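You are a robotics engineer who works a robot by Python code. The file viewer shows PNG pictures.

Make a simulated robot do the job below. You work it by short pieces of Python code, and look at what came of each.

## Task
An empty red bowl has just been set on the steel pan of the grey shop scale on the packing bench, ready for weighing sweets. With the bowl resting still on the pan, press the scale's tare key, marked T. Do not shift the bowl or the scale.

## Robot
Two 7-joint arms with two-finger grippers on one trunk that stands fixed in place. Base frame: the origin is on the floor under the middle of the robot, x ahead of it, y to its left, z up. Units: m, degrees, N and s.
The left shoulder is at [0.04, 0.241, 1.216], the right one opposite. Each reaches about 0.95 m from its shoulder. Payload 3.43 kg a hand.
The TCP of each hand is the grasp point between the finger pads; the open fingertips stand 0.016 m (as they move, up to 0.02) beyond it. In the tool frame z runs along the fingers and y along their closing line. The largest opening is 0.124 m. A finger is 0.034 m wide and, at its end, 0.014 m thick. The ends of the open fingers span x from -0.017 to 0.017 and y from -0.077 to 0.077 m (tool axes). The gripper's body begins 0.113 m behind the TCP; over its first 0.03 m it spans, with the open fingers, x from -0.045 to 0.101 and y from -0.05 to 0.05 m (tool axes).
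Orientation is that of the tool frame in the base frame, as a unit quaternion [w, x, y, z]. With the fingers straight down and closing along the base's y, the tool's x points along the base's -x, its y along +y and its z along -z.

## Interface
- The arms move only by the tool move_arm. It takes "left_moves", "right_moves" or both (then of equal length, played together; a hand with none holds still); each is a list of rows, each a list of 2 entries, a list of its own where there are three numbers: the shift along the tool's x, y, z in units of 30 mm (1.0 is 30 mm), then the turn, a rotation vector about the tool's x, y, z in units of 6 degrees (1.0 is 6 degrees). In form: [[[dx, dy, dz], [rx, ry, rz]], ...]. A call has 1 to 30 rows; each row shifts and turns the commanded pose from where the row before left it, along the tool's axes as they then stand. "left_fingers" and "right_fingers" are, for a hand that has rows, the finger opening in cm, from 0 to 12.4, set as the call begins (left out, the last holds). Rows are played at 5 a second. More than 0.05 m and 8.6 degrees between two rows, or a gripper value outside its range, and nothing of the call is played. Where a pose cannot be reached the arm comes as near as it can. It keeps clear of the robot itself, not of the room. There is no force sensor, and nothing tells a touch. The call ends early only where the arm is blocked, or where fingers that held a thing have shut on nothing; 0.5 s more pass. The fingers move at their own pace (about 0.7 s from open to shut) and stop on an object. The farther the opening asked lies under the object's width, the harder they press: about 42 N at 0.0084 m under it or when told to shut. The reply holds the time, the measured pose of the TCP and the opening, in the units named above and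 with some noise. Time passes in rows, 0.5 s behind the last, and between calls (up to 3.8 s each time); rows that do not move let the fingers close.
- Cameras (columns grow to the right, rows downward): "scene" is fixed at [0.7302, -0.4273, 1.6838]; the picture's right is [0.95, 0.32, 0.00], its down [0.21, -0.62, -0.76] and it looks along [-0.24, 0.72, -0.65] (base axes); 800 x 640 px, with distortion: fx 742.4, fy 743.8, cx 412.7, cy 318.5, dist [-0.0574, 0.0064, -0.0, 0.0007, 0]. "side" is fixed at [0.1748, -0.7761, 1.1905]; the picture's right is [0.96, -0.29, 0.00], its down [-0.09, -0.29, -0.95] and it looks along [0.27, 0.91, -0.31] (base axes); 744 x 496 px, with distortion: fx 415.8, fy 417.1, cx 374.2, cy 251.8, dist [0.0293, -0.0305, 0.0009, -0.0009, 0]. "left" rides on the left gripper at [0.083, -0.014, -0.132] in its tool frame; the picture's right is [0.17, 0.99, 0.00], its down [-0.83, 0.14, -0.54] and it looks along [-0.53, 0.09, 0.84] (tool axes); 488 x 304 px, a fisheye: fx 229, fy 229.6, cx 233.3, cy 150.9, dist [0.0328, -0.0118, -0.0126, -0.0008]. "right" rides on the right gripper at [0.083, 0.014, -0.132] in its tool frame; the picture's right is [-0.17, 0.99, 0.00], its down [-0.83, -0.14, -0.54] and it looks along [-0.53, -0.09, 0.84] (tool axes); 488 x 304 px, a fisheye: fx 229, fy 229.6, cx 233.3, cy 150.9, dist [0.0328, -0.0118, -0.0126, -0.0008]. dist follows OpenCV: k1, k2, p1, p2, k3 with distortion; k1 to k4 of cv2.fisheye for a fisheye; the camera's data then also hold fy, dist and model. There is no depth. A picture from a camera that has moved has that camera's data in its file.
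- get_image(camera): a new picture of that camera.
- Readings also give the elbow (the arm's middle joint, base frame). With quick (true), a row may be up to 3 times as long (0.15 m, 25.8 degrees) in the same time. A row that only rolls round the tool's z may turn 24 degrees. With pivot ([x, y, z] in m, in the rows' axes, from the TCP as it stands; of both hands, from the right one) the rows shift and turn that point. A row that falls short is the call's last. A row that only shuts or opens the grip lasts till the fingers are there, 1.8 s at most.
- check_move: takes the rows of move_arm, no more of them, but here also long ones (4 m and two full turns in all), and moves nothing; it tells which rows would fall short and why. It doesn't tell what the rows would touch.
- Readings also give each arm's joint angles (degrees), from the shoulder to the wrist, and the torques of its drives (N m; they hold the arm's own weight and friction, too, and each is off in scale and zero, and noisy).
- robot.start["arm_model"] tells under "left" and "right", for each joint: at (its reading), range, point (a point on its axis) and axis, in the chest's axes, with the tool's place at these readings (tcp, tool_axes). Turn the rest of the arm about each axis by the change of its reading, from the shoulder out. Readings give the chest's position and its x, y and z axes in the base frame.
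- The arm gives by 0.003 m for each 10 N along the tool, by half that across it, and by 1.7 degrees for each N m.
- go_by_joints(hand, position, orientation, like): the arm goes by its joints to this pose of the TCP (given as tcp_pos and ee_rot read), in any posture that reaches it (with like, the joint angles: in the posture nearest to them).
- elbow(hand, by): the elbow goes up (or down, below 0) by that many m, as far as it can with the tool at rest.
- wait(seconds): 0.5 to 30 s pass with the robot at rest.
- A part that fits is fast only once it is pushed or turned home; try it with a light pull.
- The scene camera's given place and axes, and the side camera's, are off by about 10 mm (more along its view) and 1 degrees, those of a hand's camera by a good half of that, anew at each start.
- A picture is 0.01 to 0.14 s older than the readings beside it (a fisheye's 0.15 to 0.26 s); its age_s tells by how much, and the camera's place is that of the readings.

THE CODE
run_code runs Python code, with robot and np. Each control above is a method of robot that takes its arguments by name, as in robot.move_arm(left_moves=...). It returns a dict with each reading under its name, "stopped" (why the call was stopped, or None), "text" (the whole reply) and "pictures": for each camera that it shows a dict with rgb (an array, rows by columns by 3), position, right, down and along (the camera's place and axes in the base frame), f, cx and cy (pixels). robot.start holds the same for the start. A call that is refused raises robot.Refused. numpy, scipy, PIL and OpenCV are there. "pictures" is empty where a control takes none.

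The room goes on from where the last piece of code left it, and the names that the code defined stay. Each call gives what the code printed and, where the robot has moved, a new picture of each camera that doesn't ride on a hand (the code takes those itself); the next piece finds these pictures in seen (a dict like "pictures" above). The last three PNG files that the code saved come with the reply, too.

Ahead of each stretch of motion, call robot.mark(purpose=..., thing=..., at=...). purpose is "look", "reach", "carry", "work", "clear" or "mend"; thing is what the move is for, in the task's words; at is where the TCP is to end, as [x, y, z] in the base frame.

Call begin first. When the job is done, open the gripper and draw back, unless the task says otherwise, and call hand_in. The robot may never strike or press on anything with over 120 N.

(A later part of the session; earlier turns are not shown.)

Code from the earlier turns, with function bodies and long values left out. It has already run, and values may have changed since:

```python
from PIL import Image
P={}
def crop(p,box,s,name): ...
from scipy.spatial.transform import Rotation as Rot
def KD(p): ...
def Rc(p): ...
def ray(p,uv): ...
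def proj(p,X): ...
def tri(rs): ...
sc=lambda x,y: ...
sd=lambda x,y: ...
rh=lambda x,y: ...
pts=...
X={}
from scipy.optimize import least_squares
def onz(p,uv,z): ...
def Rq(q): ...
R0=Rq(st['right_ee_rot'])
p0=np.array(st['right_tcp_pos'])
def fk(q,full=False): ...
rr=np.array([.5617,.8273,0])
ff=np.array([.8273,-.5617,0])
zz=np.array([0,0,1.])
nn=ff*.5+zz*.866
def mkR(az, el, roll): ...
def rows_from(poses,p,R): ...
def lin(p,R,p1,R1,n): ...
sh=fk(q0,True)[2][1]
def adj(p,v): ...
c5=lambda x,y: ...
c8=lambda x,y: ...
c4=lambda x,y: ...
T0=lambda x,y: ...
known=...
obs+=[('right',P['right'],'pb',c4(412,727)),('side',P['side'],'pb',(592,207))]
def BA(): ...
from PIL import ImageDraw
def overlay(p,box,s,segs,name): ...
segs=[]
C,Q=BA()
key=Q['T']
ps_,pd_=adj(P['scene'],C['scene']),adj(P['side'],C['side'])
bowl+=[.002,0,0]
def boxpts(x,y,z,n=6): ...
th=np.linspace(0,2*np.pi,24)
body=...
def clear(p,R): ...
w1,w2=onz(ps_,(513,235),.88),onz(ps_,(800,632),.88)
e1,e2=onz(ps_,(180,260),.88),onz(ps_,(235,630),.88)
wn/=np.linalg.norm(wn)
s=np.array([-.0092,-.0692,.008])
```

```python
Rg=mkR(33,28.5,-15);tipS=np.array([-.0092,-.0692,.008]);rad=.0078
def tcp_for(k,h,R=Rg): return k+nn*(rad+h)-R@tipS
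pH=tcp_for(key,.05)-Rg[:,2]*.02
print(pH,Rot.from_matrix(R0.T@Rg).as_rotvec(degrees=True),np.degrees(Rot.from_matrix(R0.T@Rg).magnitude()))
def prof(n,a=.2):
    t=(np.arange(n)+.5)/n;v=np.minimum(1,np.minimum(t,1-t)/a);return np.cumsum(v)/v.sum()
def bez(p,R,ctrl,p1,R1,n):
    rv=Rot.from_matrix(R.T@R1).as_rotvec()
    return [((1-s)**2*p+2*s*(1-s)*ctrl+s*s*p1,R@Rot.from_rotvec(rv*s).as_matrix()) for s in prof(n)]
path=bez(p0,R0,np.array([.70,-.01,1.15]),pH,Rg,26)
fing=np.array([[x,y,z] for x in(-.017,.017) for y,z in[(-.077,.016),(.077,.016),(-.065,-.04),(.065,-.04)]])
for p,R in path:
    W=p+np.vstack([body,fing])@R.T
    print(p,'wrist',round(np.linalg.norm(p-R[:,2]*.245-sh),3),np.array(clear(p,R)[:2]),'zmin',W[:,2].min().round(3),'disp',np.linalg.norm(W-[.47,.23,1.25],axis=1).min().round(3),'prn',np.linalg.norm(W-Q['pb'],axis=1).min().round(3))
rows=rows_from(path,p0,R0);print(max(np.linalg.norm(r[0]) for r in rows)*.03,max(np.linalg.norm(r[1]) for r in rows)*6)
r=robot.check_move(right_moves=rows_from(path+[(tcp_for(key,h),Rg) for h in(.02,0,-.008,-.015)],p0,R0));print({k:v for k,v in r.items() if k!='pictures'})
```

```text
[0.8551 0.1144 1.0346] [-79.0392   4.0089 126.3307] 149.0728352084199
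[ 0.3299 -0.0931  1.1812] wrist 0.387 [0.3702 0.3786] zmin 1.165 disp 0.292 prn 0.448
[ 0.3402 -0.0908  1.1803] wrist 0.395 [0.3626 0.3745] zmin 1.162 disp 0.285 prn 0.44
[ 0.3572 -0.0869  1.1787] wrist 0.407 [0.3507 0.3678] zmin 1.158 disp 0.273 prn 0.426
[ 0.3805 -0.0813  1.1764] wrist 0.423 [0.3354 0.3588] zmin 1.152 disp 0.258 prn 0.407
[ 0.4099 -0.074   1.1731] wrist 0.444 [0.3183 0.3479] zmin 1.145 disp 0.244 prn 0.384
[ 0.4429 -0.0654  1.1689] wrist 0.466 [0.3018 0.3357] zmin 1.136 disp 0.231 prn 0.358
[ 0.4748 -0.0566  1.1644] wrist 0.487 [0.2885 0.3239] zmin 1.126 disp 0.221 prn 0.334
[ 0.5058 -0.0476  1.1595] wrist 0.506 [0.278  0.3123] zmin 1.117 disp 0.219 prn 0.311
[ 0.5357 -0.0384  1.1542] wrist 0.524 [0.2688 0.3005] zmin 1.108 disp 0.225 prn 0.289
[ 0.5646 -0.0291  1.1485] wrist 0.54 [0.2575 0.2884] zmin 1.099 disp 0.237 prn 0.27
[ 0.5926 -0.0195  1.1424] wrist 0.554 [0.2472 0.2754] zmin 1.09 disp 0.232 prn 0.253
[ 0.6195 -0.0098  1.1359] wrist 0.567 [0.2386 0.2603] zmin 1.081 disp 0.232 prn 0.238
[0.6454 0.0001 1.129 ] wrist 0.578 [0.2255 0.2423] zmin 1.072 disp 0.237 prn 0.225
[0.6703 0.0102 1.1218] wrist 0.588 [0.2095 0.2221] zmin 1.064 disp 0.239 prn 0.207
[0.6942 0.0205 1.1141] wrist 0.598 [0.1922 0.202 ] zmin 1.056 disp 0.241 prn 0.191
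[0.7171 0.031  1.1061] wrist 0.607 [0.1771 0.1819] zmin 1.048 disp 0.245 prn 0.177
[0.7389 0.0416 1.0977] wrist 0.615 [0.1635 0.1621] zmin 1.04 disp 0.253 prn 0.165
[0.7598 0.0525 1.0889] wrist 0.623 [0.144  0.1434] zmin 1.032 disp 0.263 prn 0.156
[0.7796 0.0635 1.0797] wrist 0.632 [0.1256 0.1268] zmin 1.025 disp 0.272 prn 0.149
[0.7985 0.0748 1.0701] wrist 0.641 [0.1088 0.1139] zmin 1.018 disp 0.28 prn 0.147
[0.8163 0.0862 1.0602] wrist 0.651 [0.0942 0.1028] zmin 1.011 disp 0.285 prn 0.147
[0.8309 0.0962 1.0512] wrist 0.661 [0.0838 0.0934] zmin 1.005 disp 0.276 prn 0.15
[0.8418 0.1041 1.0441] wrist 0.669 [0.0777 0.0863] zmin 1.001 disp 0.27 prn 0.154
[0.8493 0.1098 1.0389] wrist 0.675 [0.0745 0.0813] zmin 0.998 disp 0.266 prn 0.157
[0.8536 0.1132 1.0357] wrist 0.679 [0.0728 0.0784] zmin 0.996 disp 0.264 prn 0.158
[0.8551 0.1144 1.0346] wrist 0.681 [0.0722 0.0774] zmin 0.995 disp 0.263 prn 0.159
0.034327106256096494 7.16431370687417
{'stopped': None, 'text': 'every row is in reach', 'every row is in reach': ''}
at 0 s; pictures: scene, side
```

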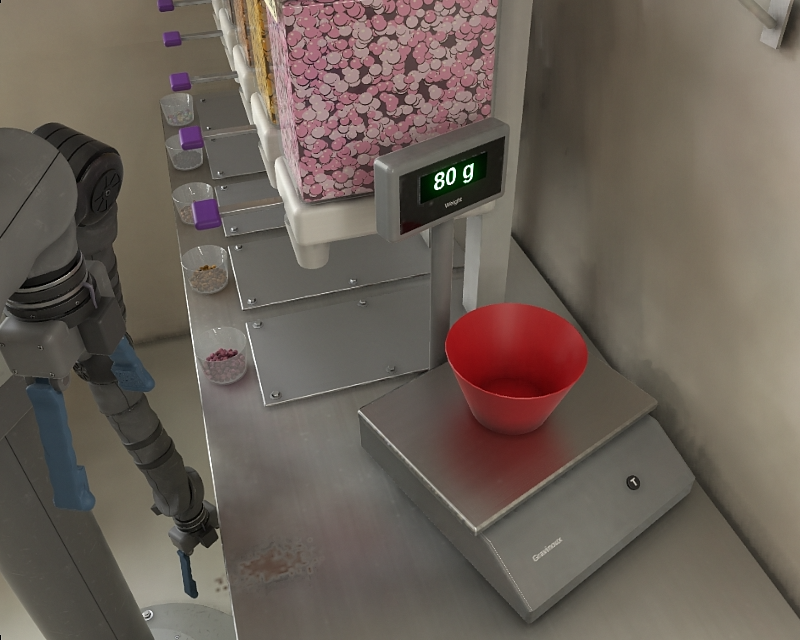

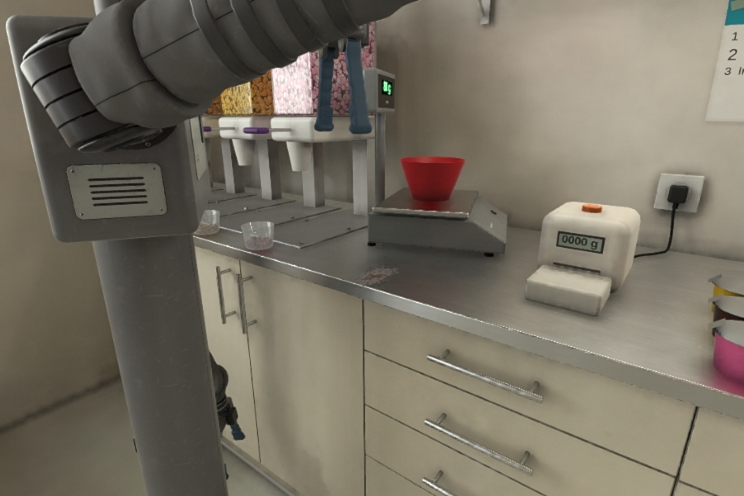

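```python
robot.mark(purpose='reach',thing="the scale's tare key, marked T",at=pH.tolist())
r1=robot.move_arm(right_moves=rows);print(r1['text'])
pc,Rcmd=pH.copy(),Rg.copy()
def pose(r):return np.array(r['right_tcp_pos']),Rq(r['right_ee_rot'])
p1,R1=pose(r1);print(p1-pH,Rot.from_matrix(Rg.T@R1).as_rotvec(degrees=True))
P1={c:robot.get_image(camera=c)['pictures'][c] for c in['scene','side','right']}
crop(P1['right'],(0,0,488,304),3,'a.png')
print(proj(adj(P1['right'],C['right']),key))
```

```text
t: 5.8
left_tcp_pos: [0.0618, 0.2541, 0.2883]
left_ee_rot: [0.06, 0.161, 0.985, 0.01]
left_width: 0.1238
left_joint angles: [-17.2, 4.6, -11.5, 35.5, 0.0, -12.6, 0.0]
left_joint torques: [-2.21, 1.7, -0.27, 1.89, 0.01, 0.06, 0.04]
left_elbow: [-0.0373, 0.2633, 0.857]
right_tcp_pos: [0.8547, 0.1145, 1.0347]
right_ee_rot: [-0.081, 0.785, 0.349, 0.506]
right_width: 0.1238
right_joint angles: [72.4, -5.9, -52.8, 39.1, -146.5, 42.8, -21.7]
right_joint torques: [27.24, -3.29, 4.97, 5.94, 0.06, -0.72, 0.09]
right_elbow: [0.3923, -0.1812, 1.1262]
right joints allow a turn about the tool's z of: [200.0, -170.0]
chest position: [0.0004, -0.0003, 1.2158]
chest axes: [[1.0, 0.0, 0.0], [0.0, 1.0, 0.0], [0.0, 0.0, 1.0]]
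[-0.0004  0.0001  0.0001] [0.0203 0.142  0.095 ]
[[144.0599 183.8477]]
at 6 s; pictures: scene, side, a.png
```

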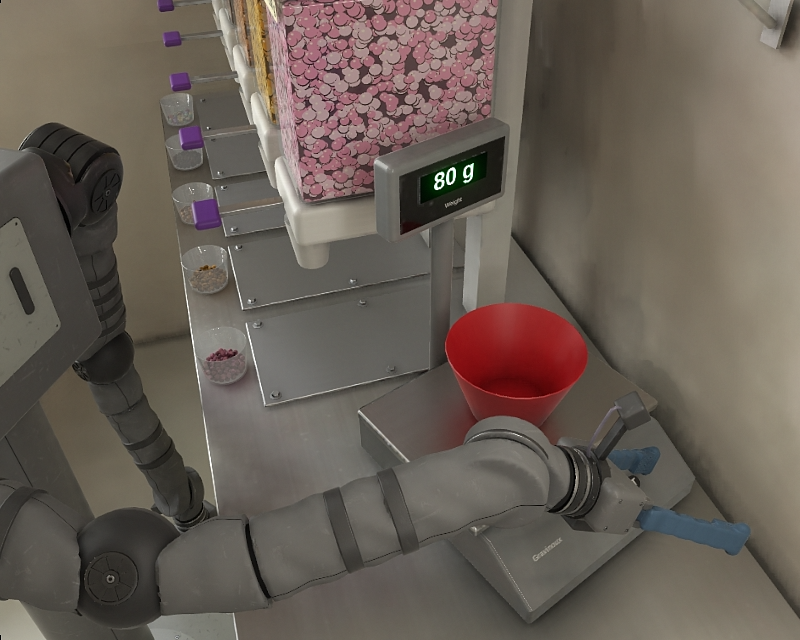

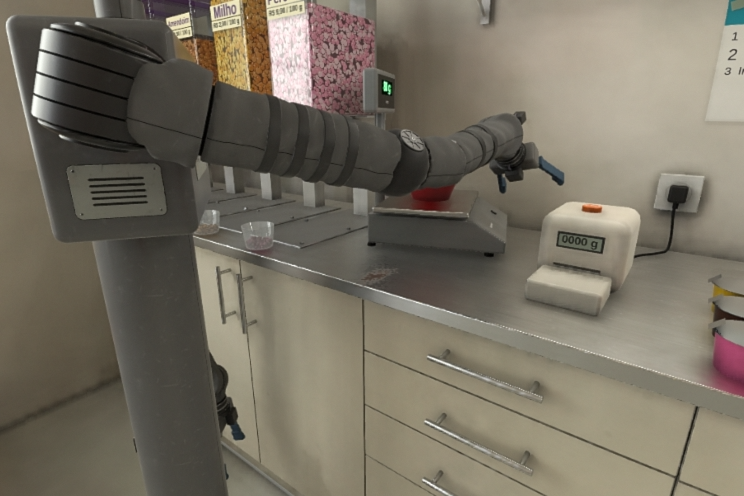

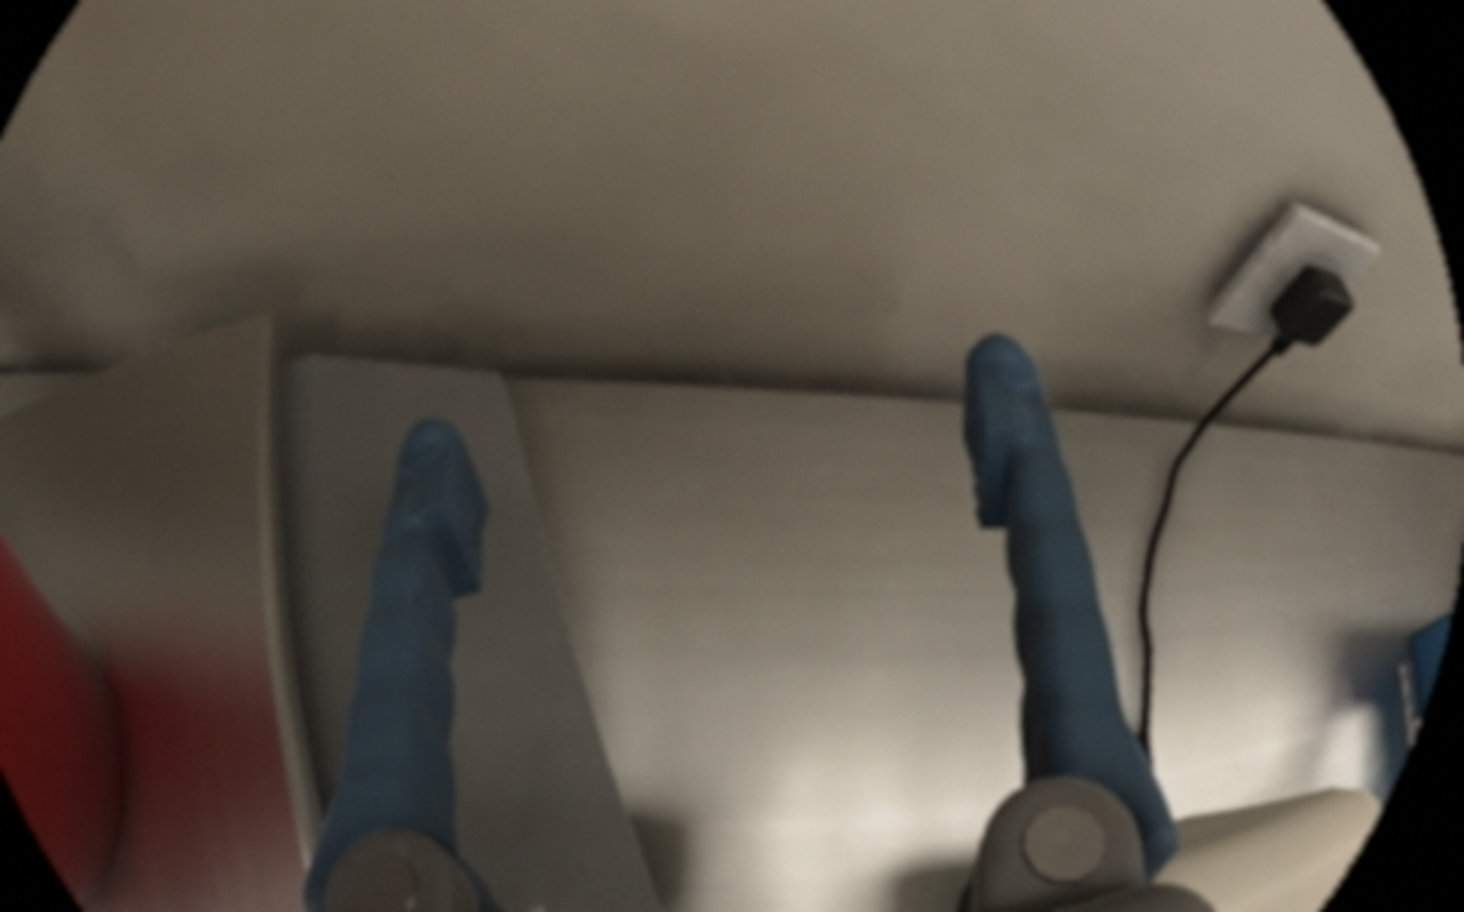

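```python
def avg(c,n=6):
    ps=[robot.get_image(camera=c)['pictures'][c] for _ in range(n)];q=dict(ps[-1]);q['rgb']=np.mean([np.asarray(p['rgb'],float) for p in ps],0);return q
P1={c:avg(c) for c in['scene','side','right']}
def circ(c,r,n):
    n=n/np.linalg.norm(n);a=np.cross(n,[.3,.5,.8]);a/=np.linalg.norm(a);b=np.cross(n,a)
    return [c+r*(a*np.cos(t)+b*np.sin(t)) for t in np.linspace(0,2*np.pi,40)]
def show(Pn,p,R,c,box,s,name,gain=1.):
    cam=adj(Pn[c],C[c]);cam['rgb']=np.clip(np.asarray(cam['rgb'],float)*gain,0,255);segs=[(circ(key,.009,nn),'yellow')]
    for x in(-1,1):
        for y in(-1,1):
            w=p+R@[x*.0092,y*.0692,.008];segs.append((circ(w,rad,w-cam['position']),'red' if x<0 else 'lime'))
    overlay(cam,box,s,segs,name)
show(P1,p1,R1,'scene',(600,425,770,570),8,'a.png',1.4)
show(P1,p1,R1,'side',(475,150,575,230),14,'b.png',1.4)
show(P1,p1,R1,'right',(60,80,220,220),8,'c.png',1.6)
```

```text
at 6 s; pictures: a.png, b.png, c.png
```

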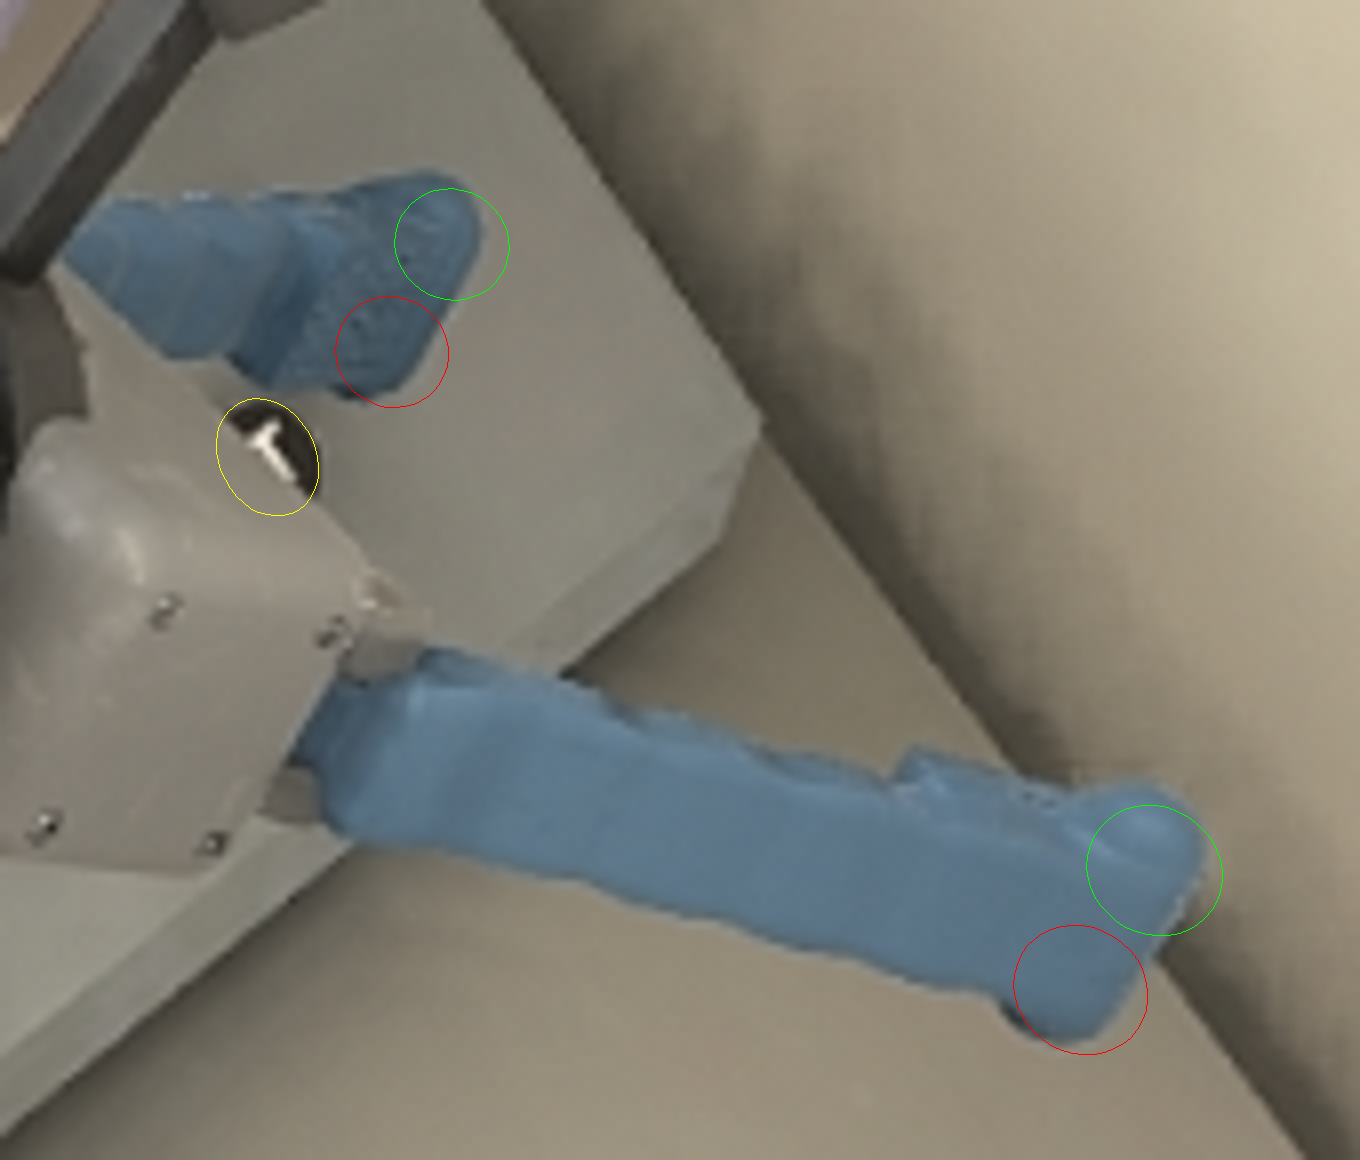

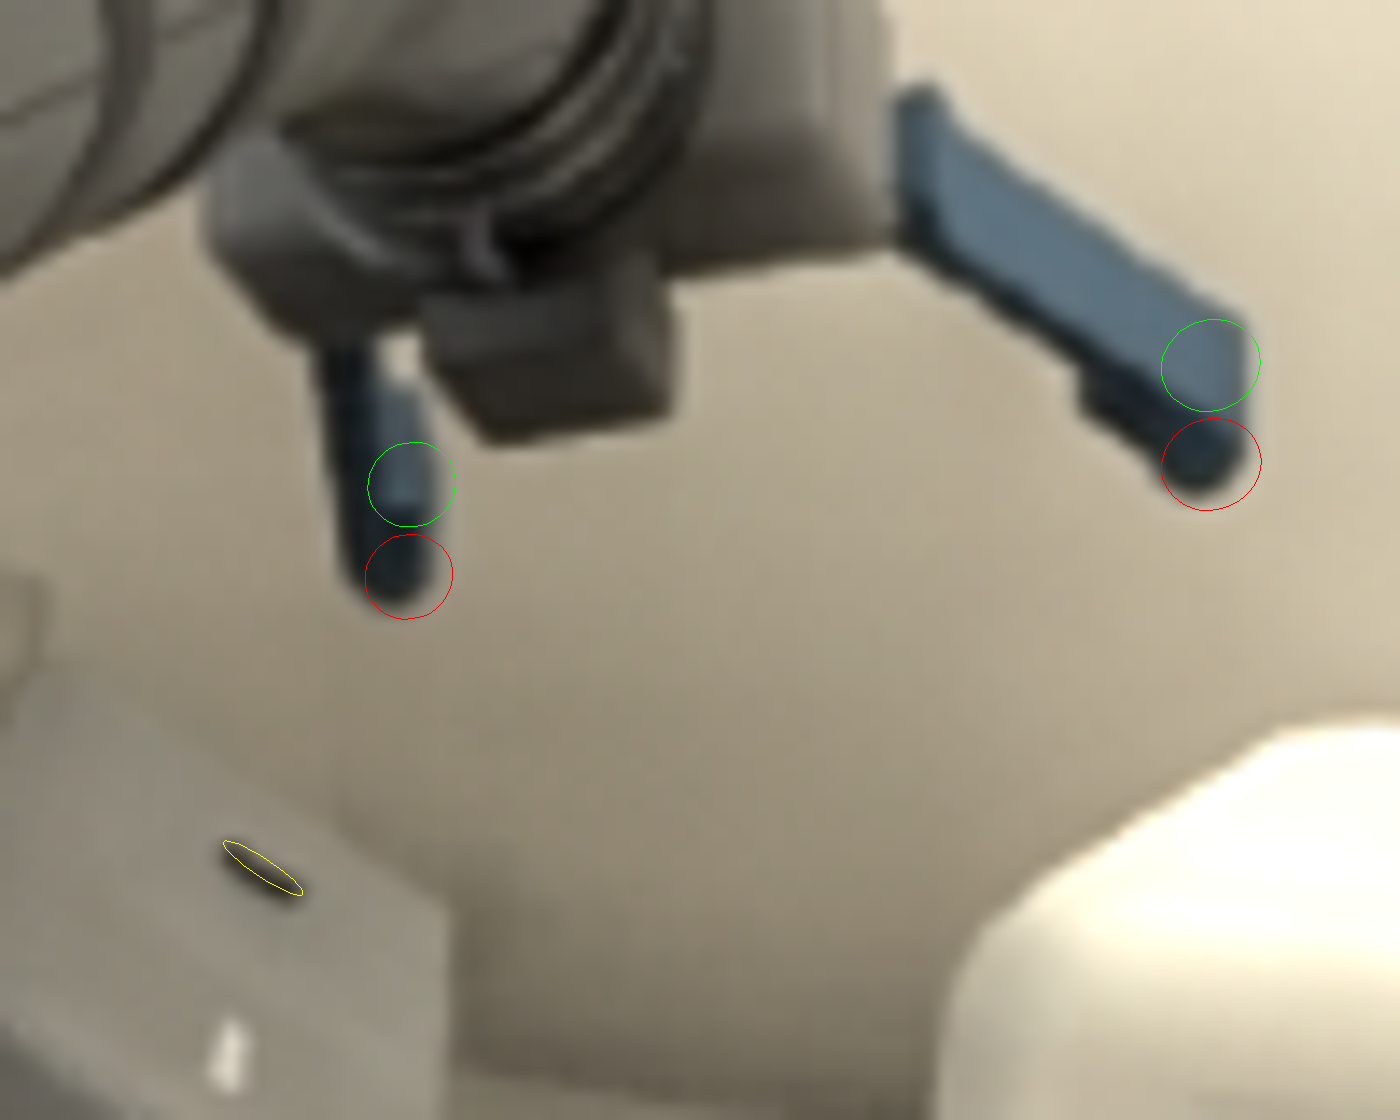

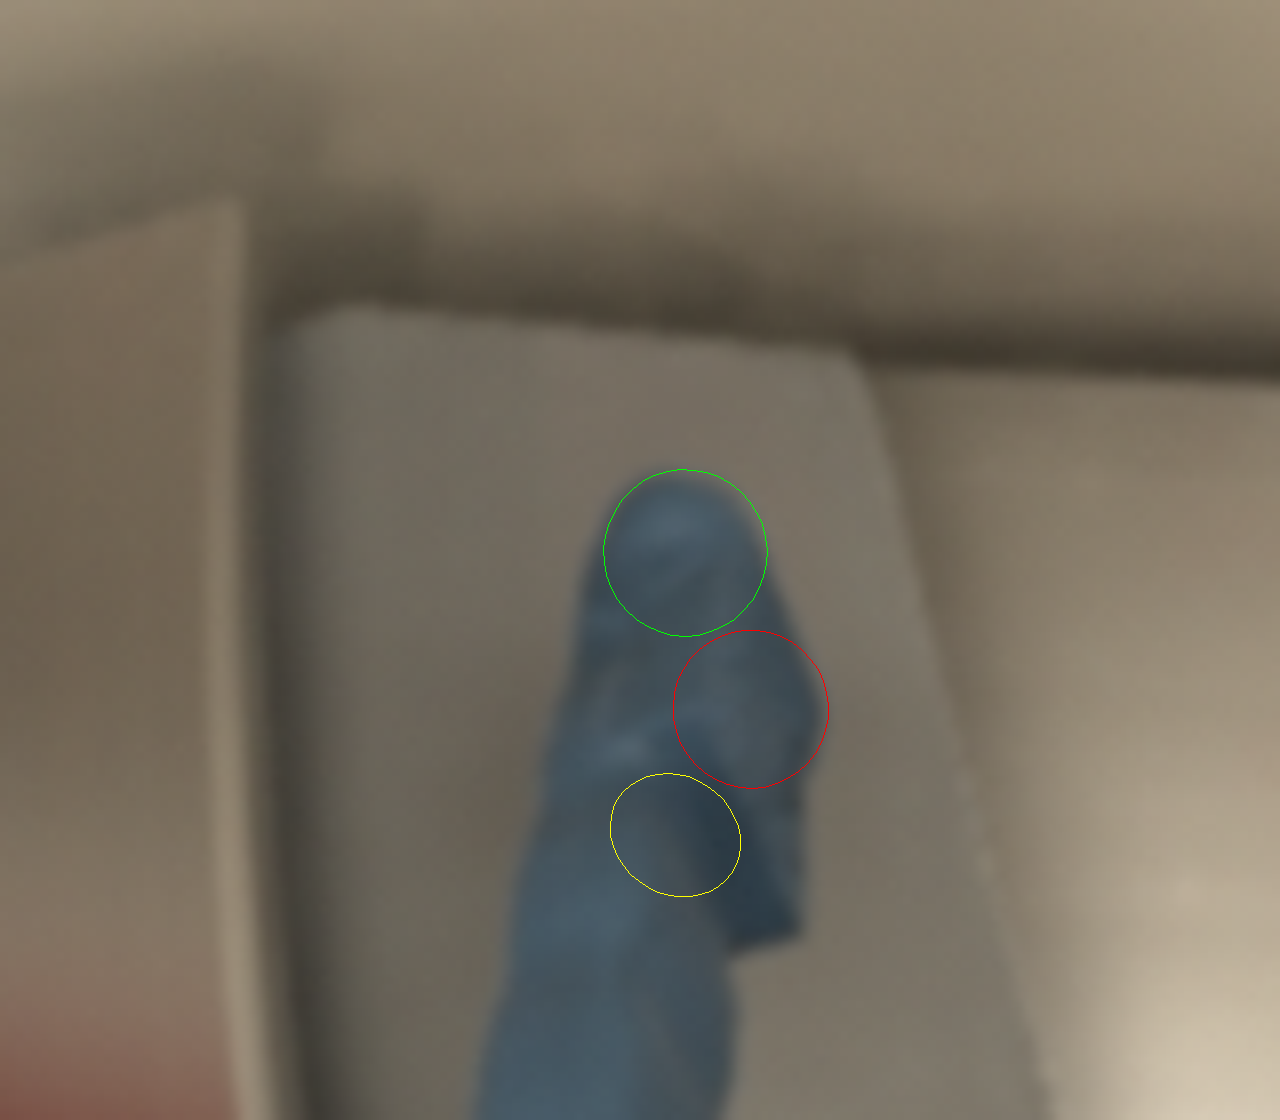

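```python
cc=lambda o,s:(lambda x,y:((x+.5)/s-.5+o[0],(y+.5)/s-.5+o[1]))
a,b,h=cc((600,425),8),cc((475,150),14),cc((60,80),8)
T1=lambda x,y:p1+R1@np.array([x*.0092,y*.0692,.008])
new=[('scene',P1['scene'],T1(1,-1),a(425,227)),('scene',P1['scene'],T1(-1,-1),a(362,342)),('scene',P1['scene'],T1(1,1),a(1135,847)),('scene',P1['scene'],T1(-1,1),a(1062,978)),
('side',P1['side'],T1(-1,-1),b(388,570)),('side',P1['side'],T1(-1,1),b(1198,455)),('side',P1['side'],T1(1,1),b(1198,352))]
known+=new*2
obs+=[('right',P1['right'],'panFR',h(232,200)),('right',P1['right'],'slBR',h(857,352))]
C,Q=BA();print(Q['T']-key);key=Q['T']
for hh in(.01,0,-.005):
    p=tcp_for(key,hh);print(hh,p,np.linalg.norm(p-Rg[:,2]*.245-sh),clear(p,Rg))
show(P1,p1,R1,'scene',(600,425,770,570),8,'a.png',1.4)
show(P1,p1,R1,'side',(475,150,575,230),14,'b.png',1.4)
show(P,p0,R0,'scene',(610,460,660,505),20,'c.png',1.8)
```

```text
{'scene': array([-0.0063, -0.0024,  0.0007,  0.0057,  0.0118,  0.01  ]), 'side': array([-0.0014,  0.0016,  0.002 , -0.0002,  0.0049,  0.0028]), 'right': array([-0.0028, -0.0014,  0.0014,  0.0016, -0.0034, -0.0019])}
res [ 0.  -0.  -0.7  0.1 -0.8  0.   0.5  0.2 -0.8 -0.2  0.3 -0.2  0.2  0.1
 -0.2 -0.1  0.5  0.7  1.  -0.2 -0.4  0.5 -0.4 -1.   0.5 -0.2 -0.2 -0.
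 -0.3  0.3  0.5  0.7  1.  -0.2 -0.4  0.5 -0.4 -1.   0.5 -0.2 -0.2 -0.
 -0.3  0.3  0.   0.  -0.1 -0.  -0.   0.   0.1 -0.3  0.   0.1 -0.5 -0.2
 -0.1  0.2  0.7 -0.1  0.6 -0.2  0.3  0.  -0.  -0.1 -0.1 -0.2  0.6  0.3
 -0.   0.3 -0.2 -0.2  0.   0.  -0.  -0.  -0.1 -0.1  0.2  0.1 -0.1  0.2
 -0.1  0.1 -0.1  0.2 -0.1 -0.1]
T [0.8099 0.1923 0.945 ] [0.001  0.0018 0.0018]
panFL [0.6458 0.0435 0.9824] [0.0011 0.0017 0.002 ]
panBL [0.4607 0.1666 0.9832] [0.0013 0.0024 0.0023]
panFR [0.8232 0.301  0.9823] [0.0014 0.0041 0.0035]
slBL [0.7216 0.0016 0.9199] [0.0012 0.0022 0.003 ]
slBR [0.8878 0.2429 0.921 ] [0.0017 0.0029 0.0035]
slTL [0.6589 0.0476 0.9626] [0.0011 0.0022 0.0026]
slTR [0.8249 0.2864 0.967 ] [0.0017 0.0041 0.0036]
pb [ 0.7911 -0.157   1.0275] [0.0038 0.0026 0.0024]
[ 0.0039  0.0012 -0.0027]
0.01 [0.8572 0.1363 0.9878] 0.6964438333735563 (np.float64(0.05315081264593863), np.float64(0.037919236198190966), np.float64(0.041431234771168335))
0 [0.853  0.1391 0.9791] 0.695168577489153 (np.float64(0.05133826029642852), np.float64(0.028853055748927964), np.float64(0.03143184432116834))
-0.005 [0.851  0.1405 0.9748] 0.694584059418863 (np.float64(0.050968930542404915), np.float64(0.024263646662927584), np.float64(0.026432149096168395))
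at 6 s; pictures: a.png, b.png, c.png
```

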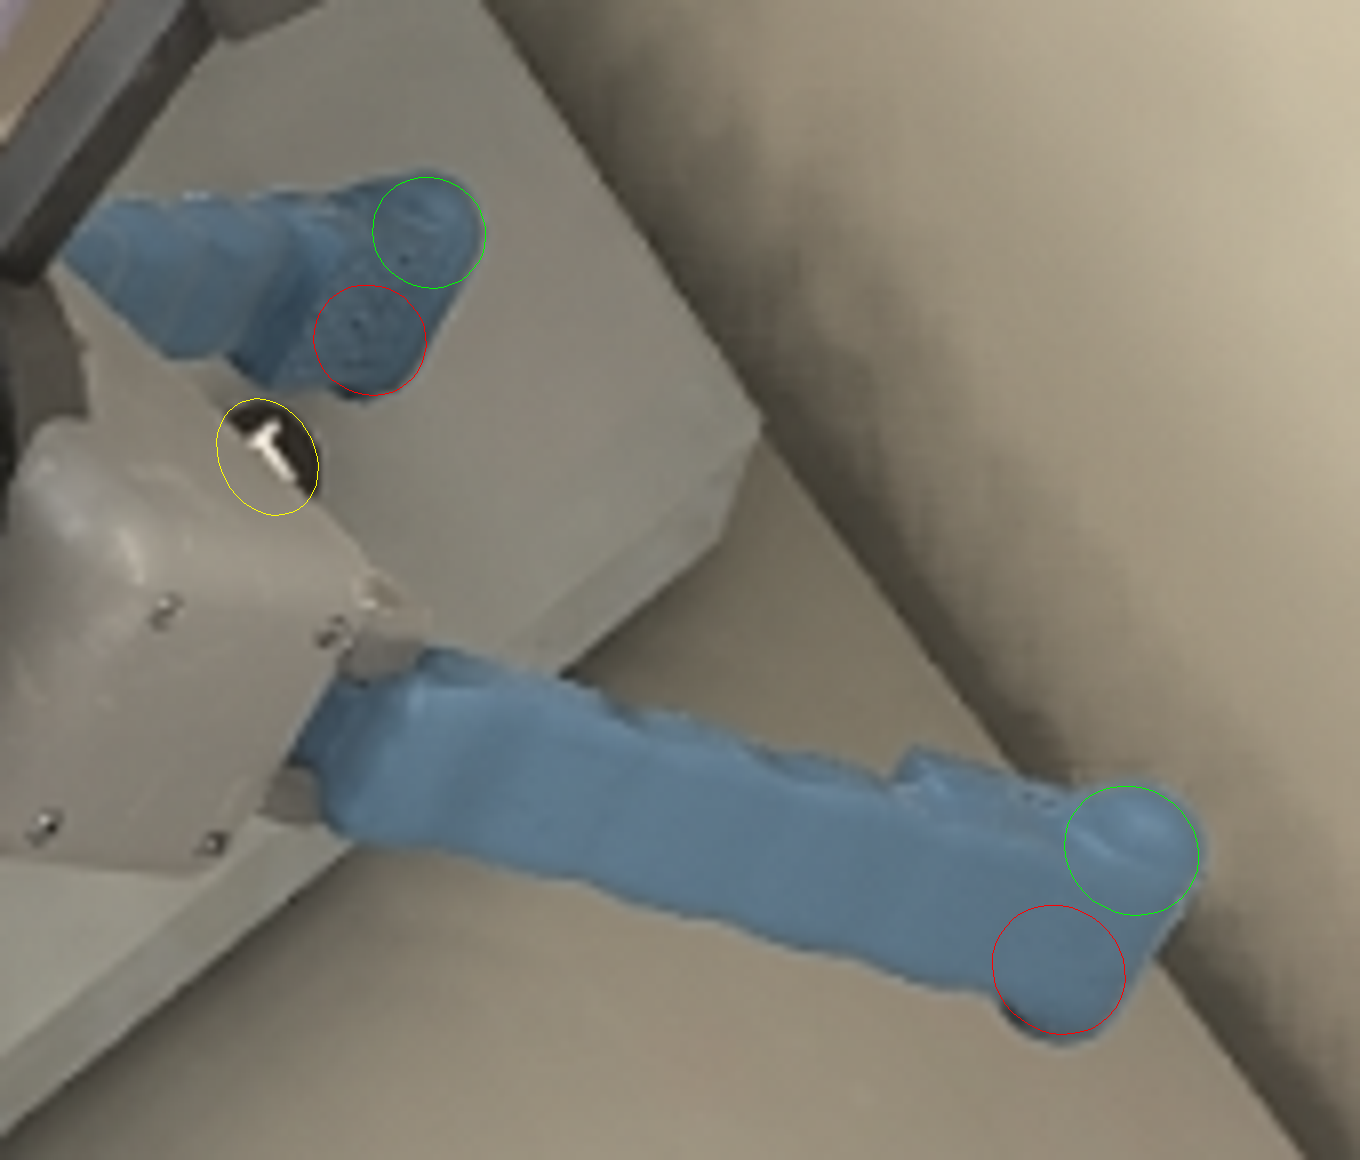

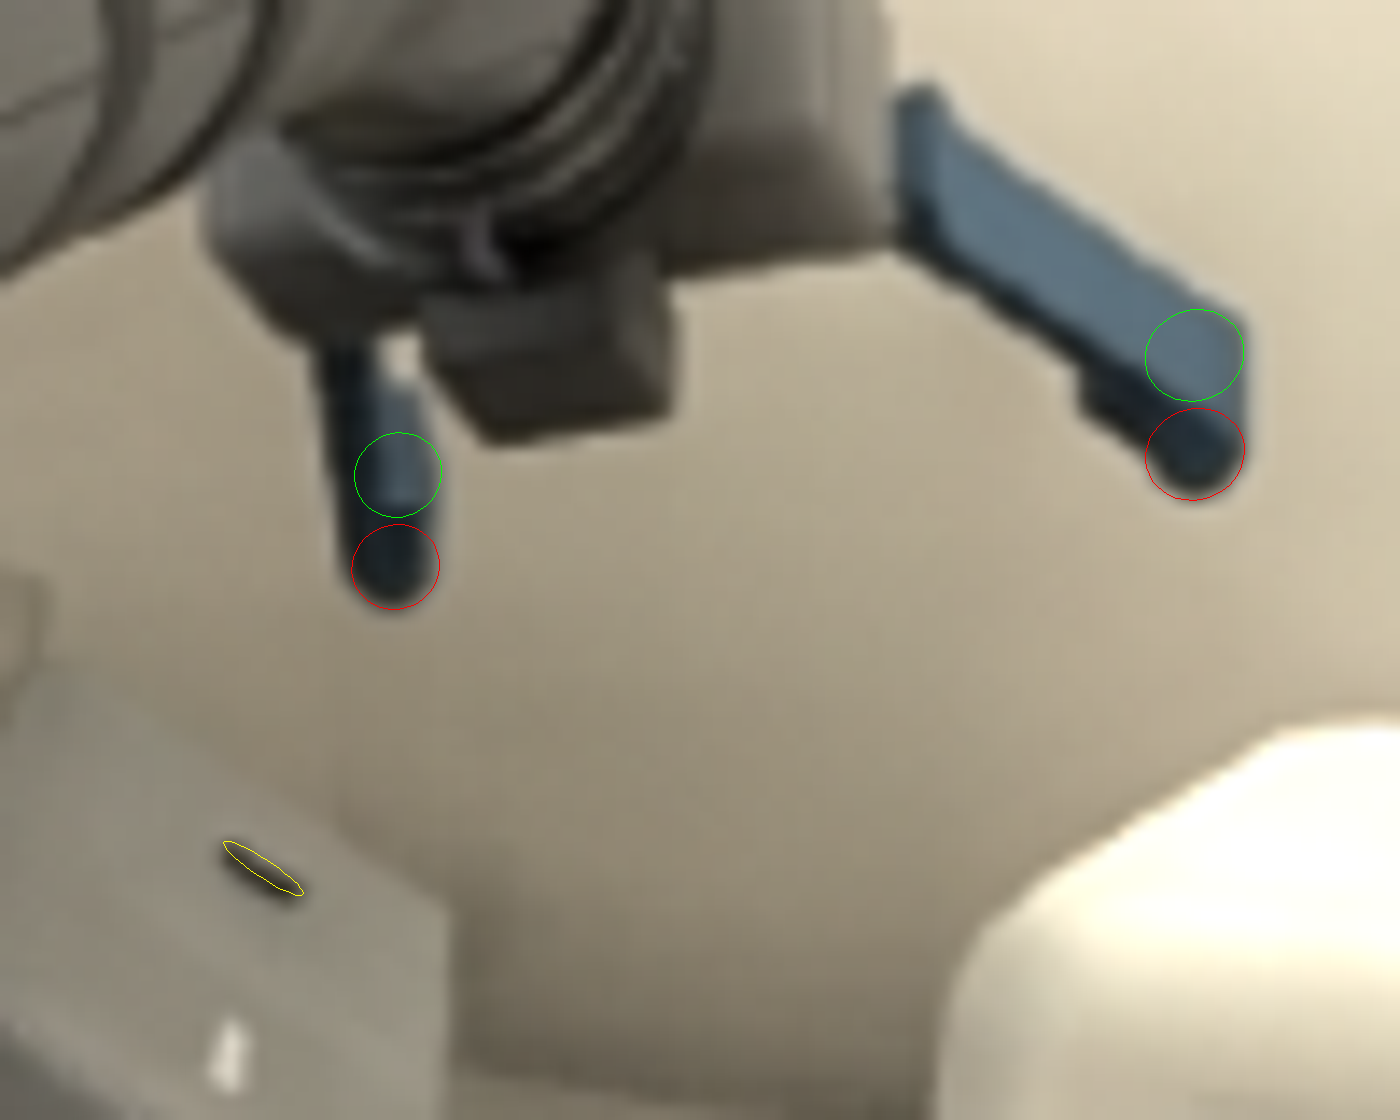

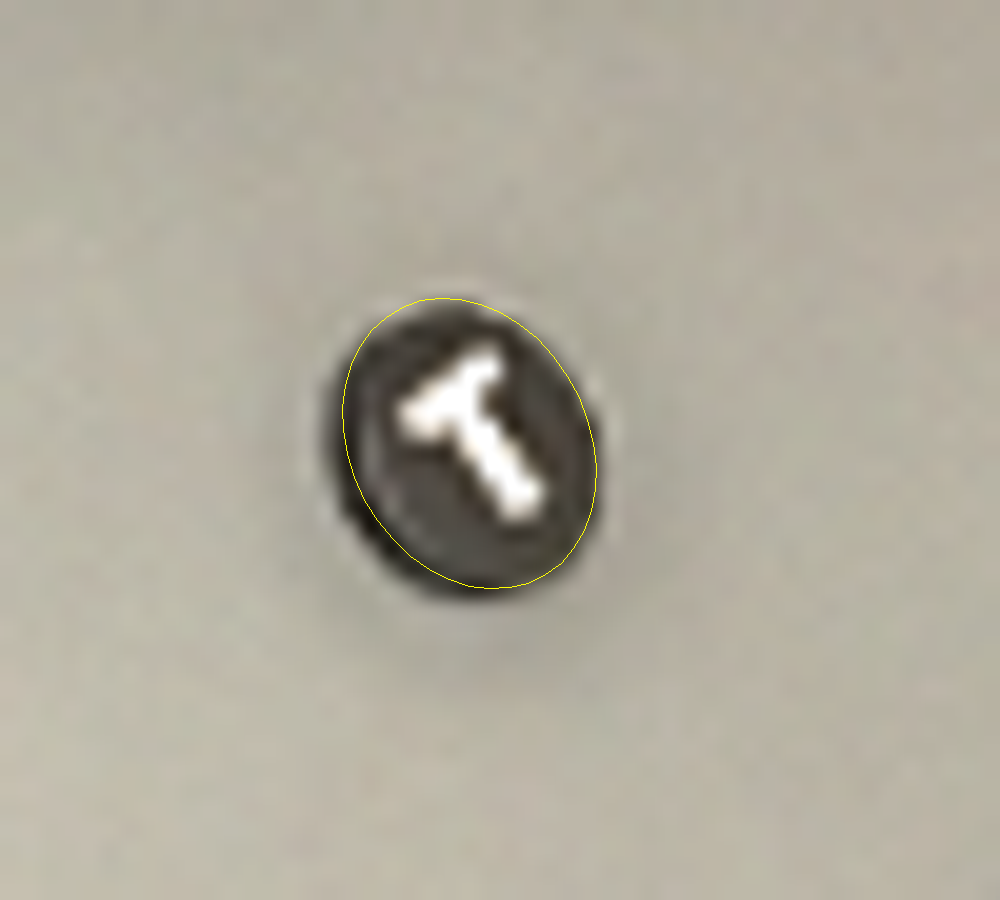

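```python
Rp=mkR(31.5,27.5,-15)
pA=tcp_for(key,.010,Rp);ctrl=tcp_for(key,.03,Rp)
rv=Rot.from_matrix(Rcmd.T@Rp).as_rotvec()
press=[((1-s)**2*pc+2*s*(1-s)*ctrl+s*s*pA,Rcmd@Rot.from_rotvec(rv*s).as_matrix()) for s in(.1,.28,.48,.68,.86,1)]+[(tcp_for(key,hh,Rp),Rp) for hh in(.006,.003,.0005,-.002,-.004)]
for p,R in press:print(p,round(np.linalg.norm(p-R[:,2]*.245-sh),4),np.array(clear(p,R)))
pE=np.array([.69,-.03,1.15])
def away(p):
    c1=p+nn*.09;c2=pE+np.array([.08,.06,-.02])
    return [((1-s)**3*p+3*s*(1-s)**2*c1+3*s*s*(1-s)*c2+s**3*pE,Rp) for s in prof(14,.25)]
back=away(press[-1][0])
for p,R in back:
    W=p+np.vstack([body,fing])@R.T
    print(p,round(np.linalg.norm(p-R[:,2]*.245-sh),4),np.array(clear(p,R)),W[:,2].min().round(3),np.linalg.norm(W-Q['pb'],axis=1).min().round(3))
print(robot.check_move(right_moves=rows_from(press+back,pc,Rcmd))['text'])
def disp(p):return np.asarray(p['rgb'],float)[160:198,425:482,0]
print(np.abs(disp(P['scene'])-disp(robot.get_image(camera='scene')['pictures']['scene'])).max())
```

```text
[0.8566 0.1173 1.0289] 0.6833 [0.0695 0.0727 0.0818]
[0.8586 0.1221 1.0191] 0.6874 [0.0648 0.064  0.0723]
[0.8594 0.1267 1.0092] 0.6907 [0.0599 0.0552 0.0622]
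[0.859  0.1305 1.0002] 0.6924 [0.0556 0.047  0.0526]
[0.8574 0.1333 0.993 ] 0.6927 [0.0523 0.0397 0.0444]
[0.8554 0.1351 0.9879] 0.6921 [0.0504 0.034  0.0383]
[0.8538 0.1362 0.9844] 0.6916 [0.0497 0.0304 0.0343]
[0.8525 0.137  0.9818] 0.6912 [0.0494 0.0275 0.0313]
[0.8515 0.1377 0.9797] 0.6909 [0.0493 0.0252 0.0288]
[0.8504 0.1384 0.9775] 0.6907 [0.049  0.0228 0.0263]
[0.8496 0.139  0.9758] 0.6904 [0.0487 0.021  0.0243]
[0.851  0.1379 0.9789] 0.6907 [0.0492 0.0243 0.0279] 0.939 0.167
[0.8543 0.1344 0.9884] 0.6907 [0.0503 0.0339 0.0385] 0.949 0.165
[0.8567 0.1273 1.004 ] 0.6878 [0.056  0.0483 0.055 ] 0.964 0.163
[0.8541 0.1152 1.0255] 0.6782 [0.0663 0.0669 0.0759] 0.986 0.159
[0.8454 0.101  1.0463] 0.6631 [0.0764 0.0845 0.0943] 1.007 0.158
[0.8317 0.0849 1.0661] 0.6433 [0.0874 0.101  0.1103] 1.026 0.157
[0.8138 0.0675 1.0846] 0.62 [0.1017 0.1166 0.1238] 1.045 0.157
[0.7927 0.0492 1.1016] 0.5941 [0.1194 0.1311 0.1349] 1.062 0.16
[0.7695 0.0304 1.1167] 0.5666 [0.14   0.1466 0.1437] 1.077 0.156
[0.7451 0.0114 1.1297] 0.5385 [0.1625 0.1656 0.1502] 1.09 0.147
[ 0.7205 -0.0072  1.1403] 0.5107 [0.1858 0.1864 0.1544] 1.101 0.142
[ 0.7033 -0.0201  1.1463] 0.4916 [0.2021 0.2014 0.1561] 1.107 0.142
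[ 0.6933 -0.0276  1.1492] 0.4805 [0.2117 0.2102 0.1566] 1.11 0.144
[ 0.69 -0.03  1.15] 0.4769 [0.2148 0.213  0.1566] 1.11 0.144
every row is in reach
4.0
at 6 s; pictures: scene, side
```

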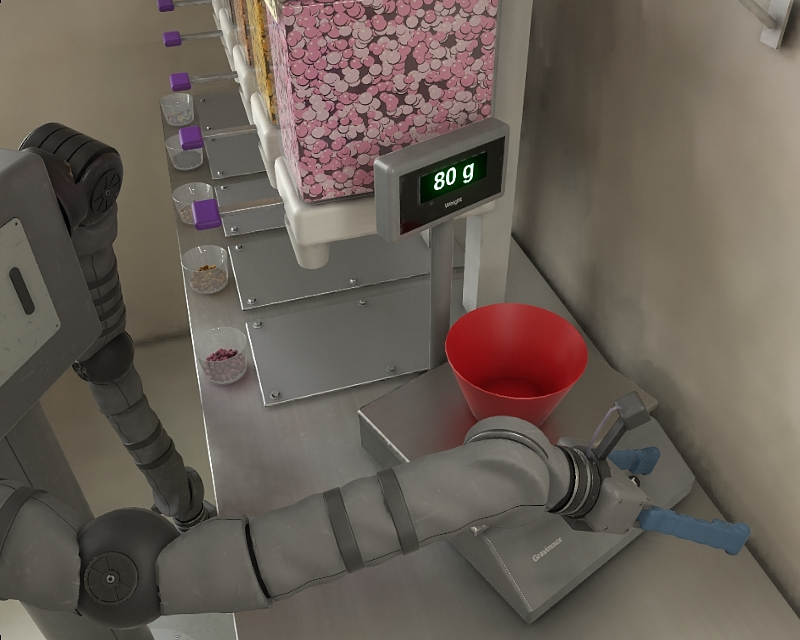

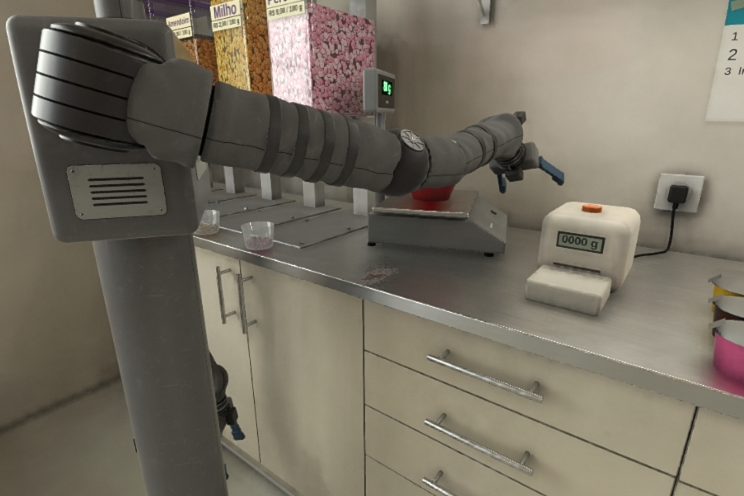

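```python
robot.mark(purpose='work',thing="the scale's tare key, marked T",at=press[-1][0].tolist())
r2=robot.move_arm(right_moves=rows_from(press,pc,Rcmd));pc,Rcmd=press[-1]
p2,R2=pose(r2)
P2={'scene':robot.get_image(camera='scene')['pictures']['scene']}
chg=np.abs(disp(P['scene'])-disp(P2['scene'])).max()
if chg>100 and not r2['stopped']:
    robot.mark(purpose='clear',thing="the scale's tare key, marked T",at=pE.tolist())
    r3=robot.move_arm(right_moves=rows_from(back,pc,Rcmd));pc=pE.copy();print('drew back',r3['stopped'],r3['right_tcp_pos'],r3['right_elbow'])
print(r2['text']);print('display change',chg,'tip height',(p2+R2@tipS-key)@nn-rad,'err',p2-press[-1][0])
crop(P2['scene'],(340,110,800,640),2,'a.png')
```

```text
t: 8.3
left_tcp_pos: [0.0618, 0.2541, 0.2883]
left_ee_rot: [0.06, 0.161, 0.985, 0.01]
left_width: 0.1238
left_joint angles: [-17.2, 4.6, -11.5, 35.5, 0.0, -12.6, 0.0]
left_joint torques: [-2.31, 1.48, -0.22, 1.93, 0.02, 0.05, 0.04]
left_elbow: [-0.0373, 0.2633, 0.857]
right_tcp_pos: [0.8509, 0.139, 0.9778]
right_ee_rot: [-0.075, 0.786, 0.337, 0.513]
right_width: 0.1234
right_joint angles: [71.0, -10.3, -60.3, 30.3, -144.0, 31.4, -13.5]
right_joint torques: [23.71, -5.27, 3.81, 4.9, 0.06, -0.55, -0.07]
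right_elbow: [0.3785, -0.1486, 1.1151]
right joints allow a turn about the tool's z of: [200.0, -190.0]
chest position: [0.0003, -0.0004, 1.2158]
chest axes: [[1.0, -0.0001, 0.0001], [0.0001, 1.0, 0.0001], [-0.0001, -0.0001, 1.0]]
display change 4.0 tip height -0.0016300361939130996 err [0.0013 0.     0.002 ]
at 8 s; pictures: scene, side, a.png
```

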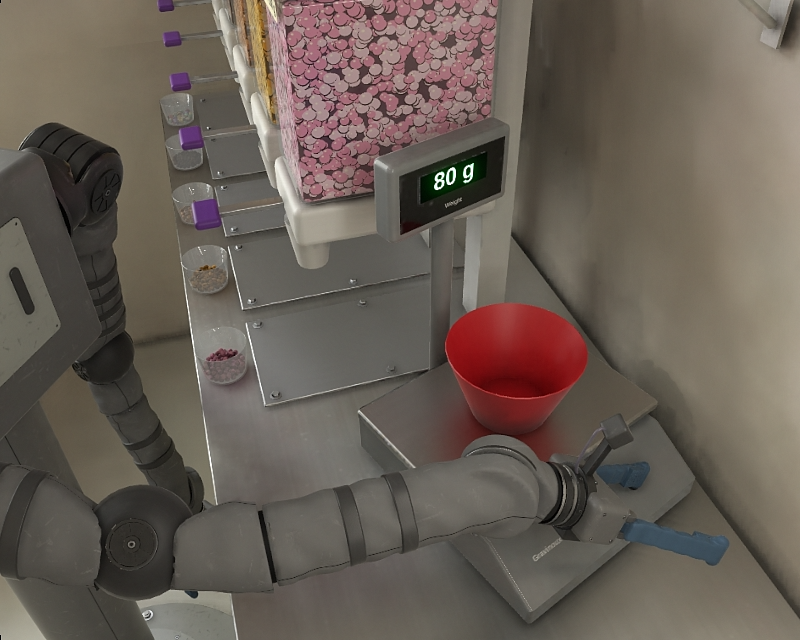

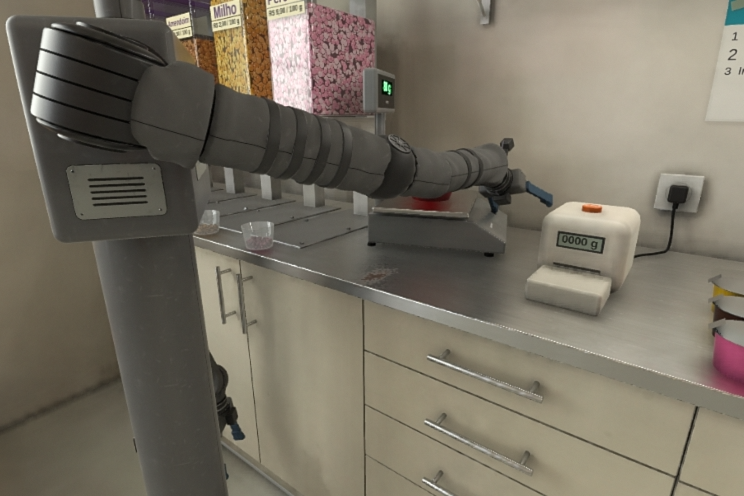

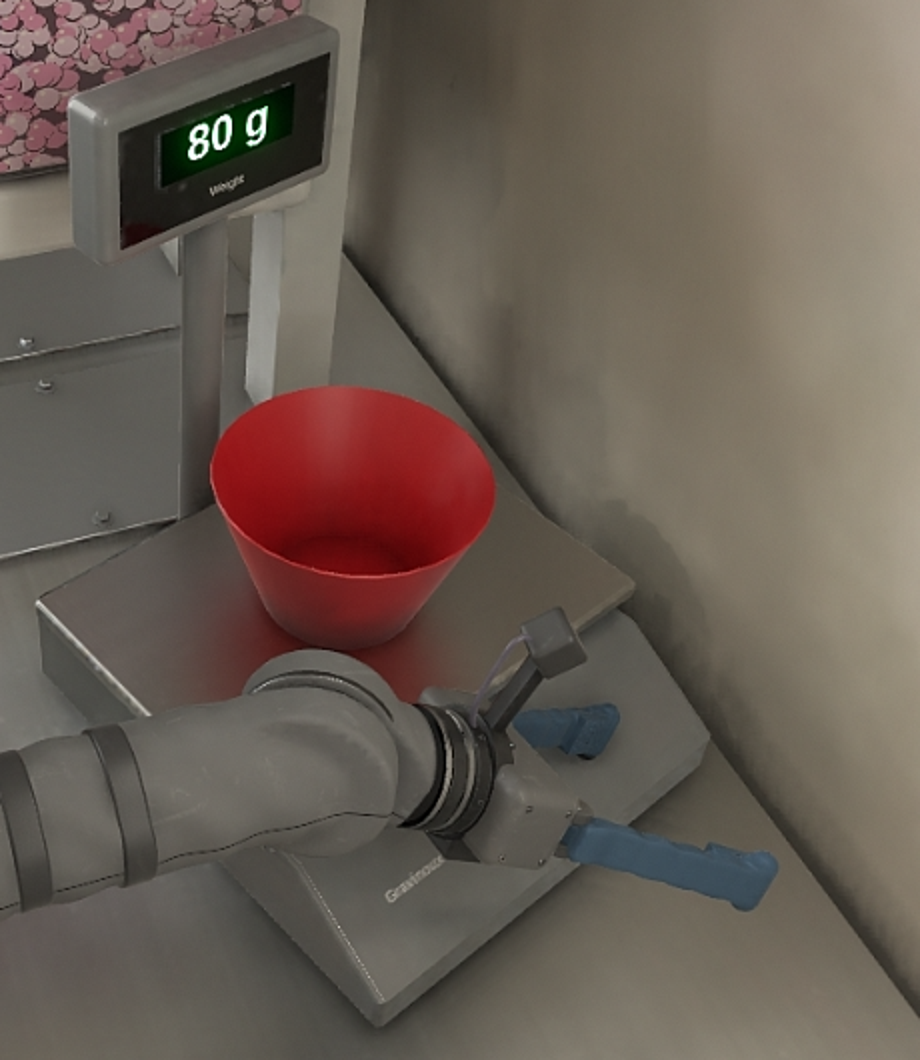

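```python
P2={c:avg(c) for c in['scene','side','right']}
g=robot.get_image(camera='scene');print(g['text'])
show(P2,p2,R2,'scene',(600,450,665,505),16,'a.png',1.8)
show(P2,p2,R2,'side',(455,165,545,235),14,'b.png',1.6)
show(P2,p2,R2,'right',(60,80,220,220),8,'c.png',1.8)
def jac(q,pt):
    J=[];p,R=fk(q);a=p+R@pt
    for i in range(7):
        d=q.copy();d[i]+=.01;p_,R_=fk(d);J.append((p_+R_@pt-a)/np.radians(.01))
    return np.array(J)
J=jac(np.array(r2['right_joint angles']),tipS)
print('torque per N along n',-J@nn,'change',np.array(r2['right_joint torques'])-r1['right_joint torques'])
print(Rot.from_matrix(Rp.T@R2).as_rotvec(degrees=True))
```

```text
taken
torque per N along n [-0.7785 -0.2765 -0.2664 -0.0987  0.0229  0.1598 -0.0433] change [-3.53 -1.98 -1.16 -1.04  0.    0.17 -0.16]
[ 0.0339 -0.041   0.0987]
at 8 s; pictures: a.png, b.png, c.png
```

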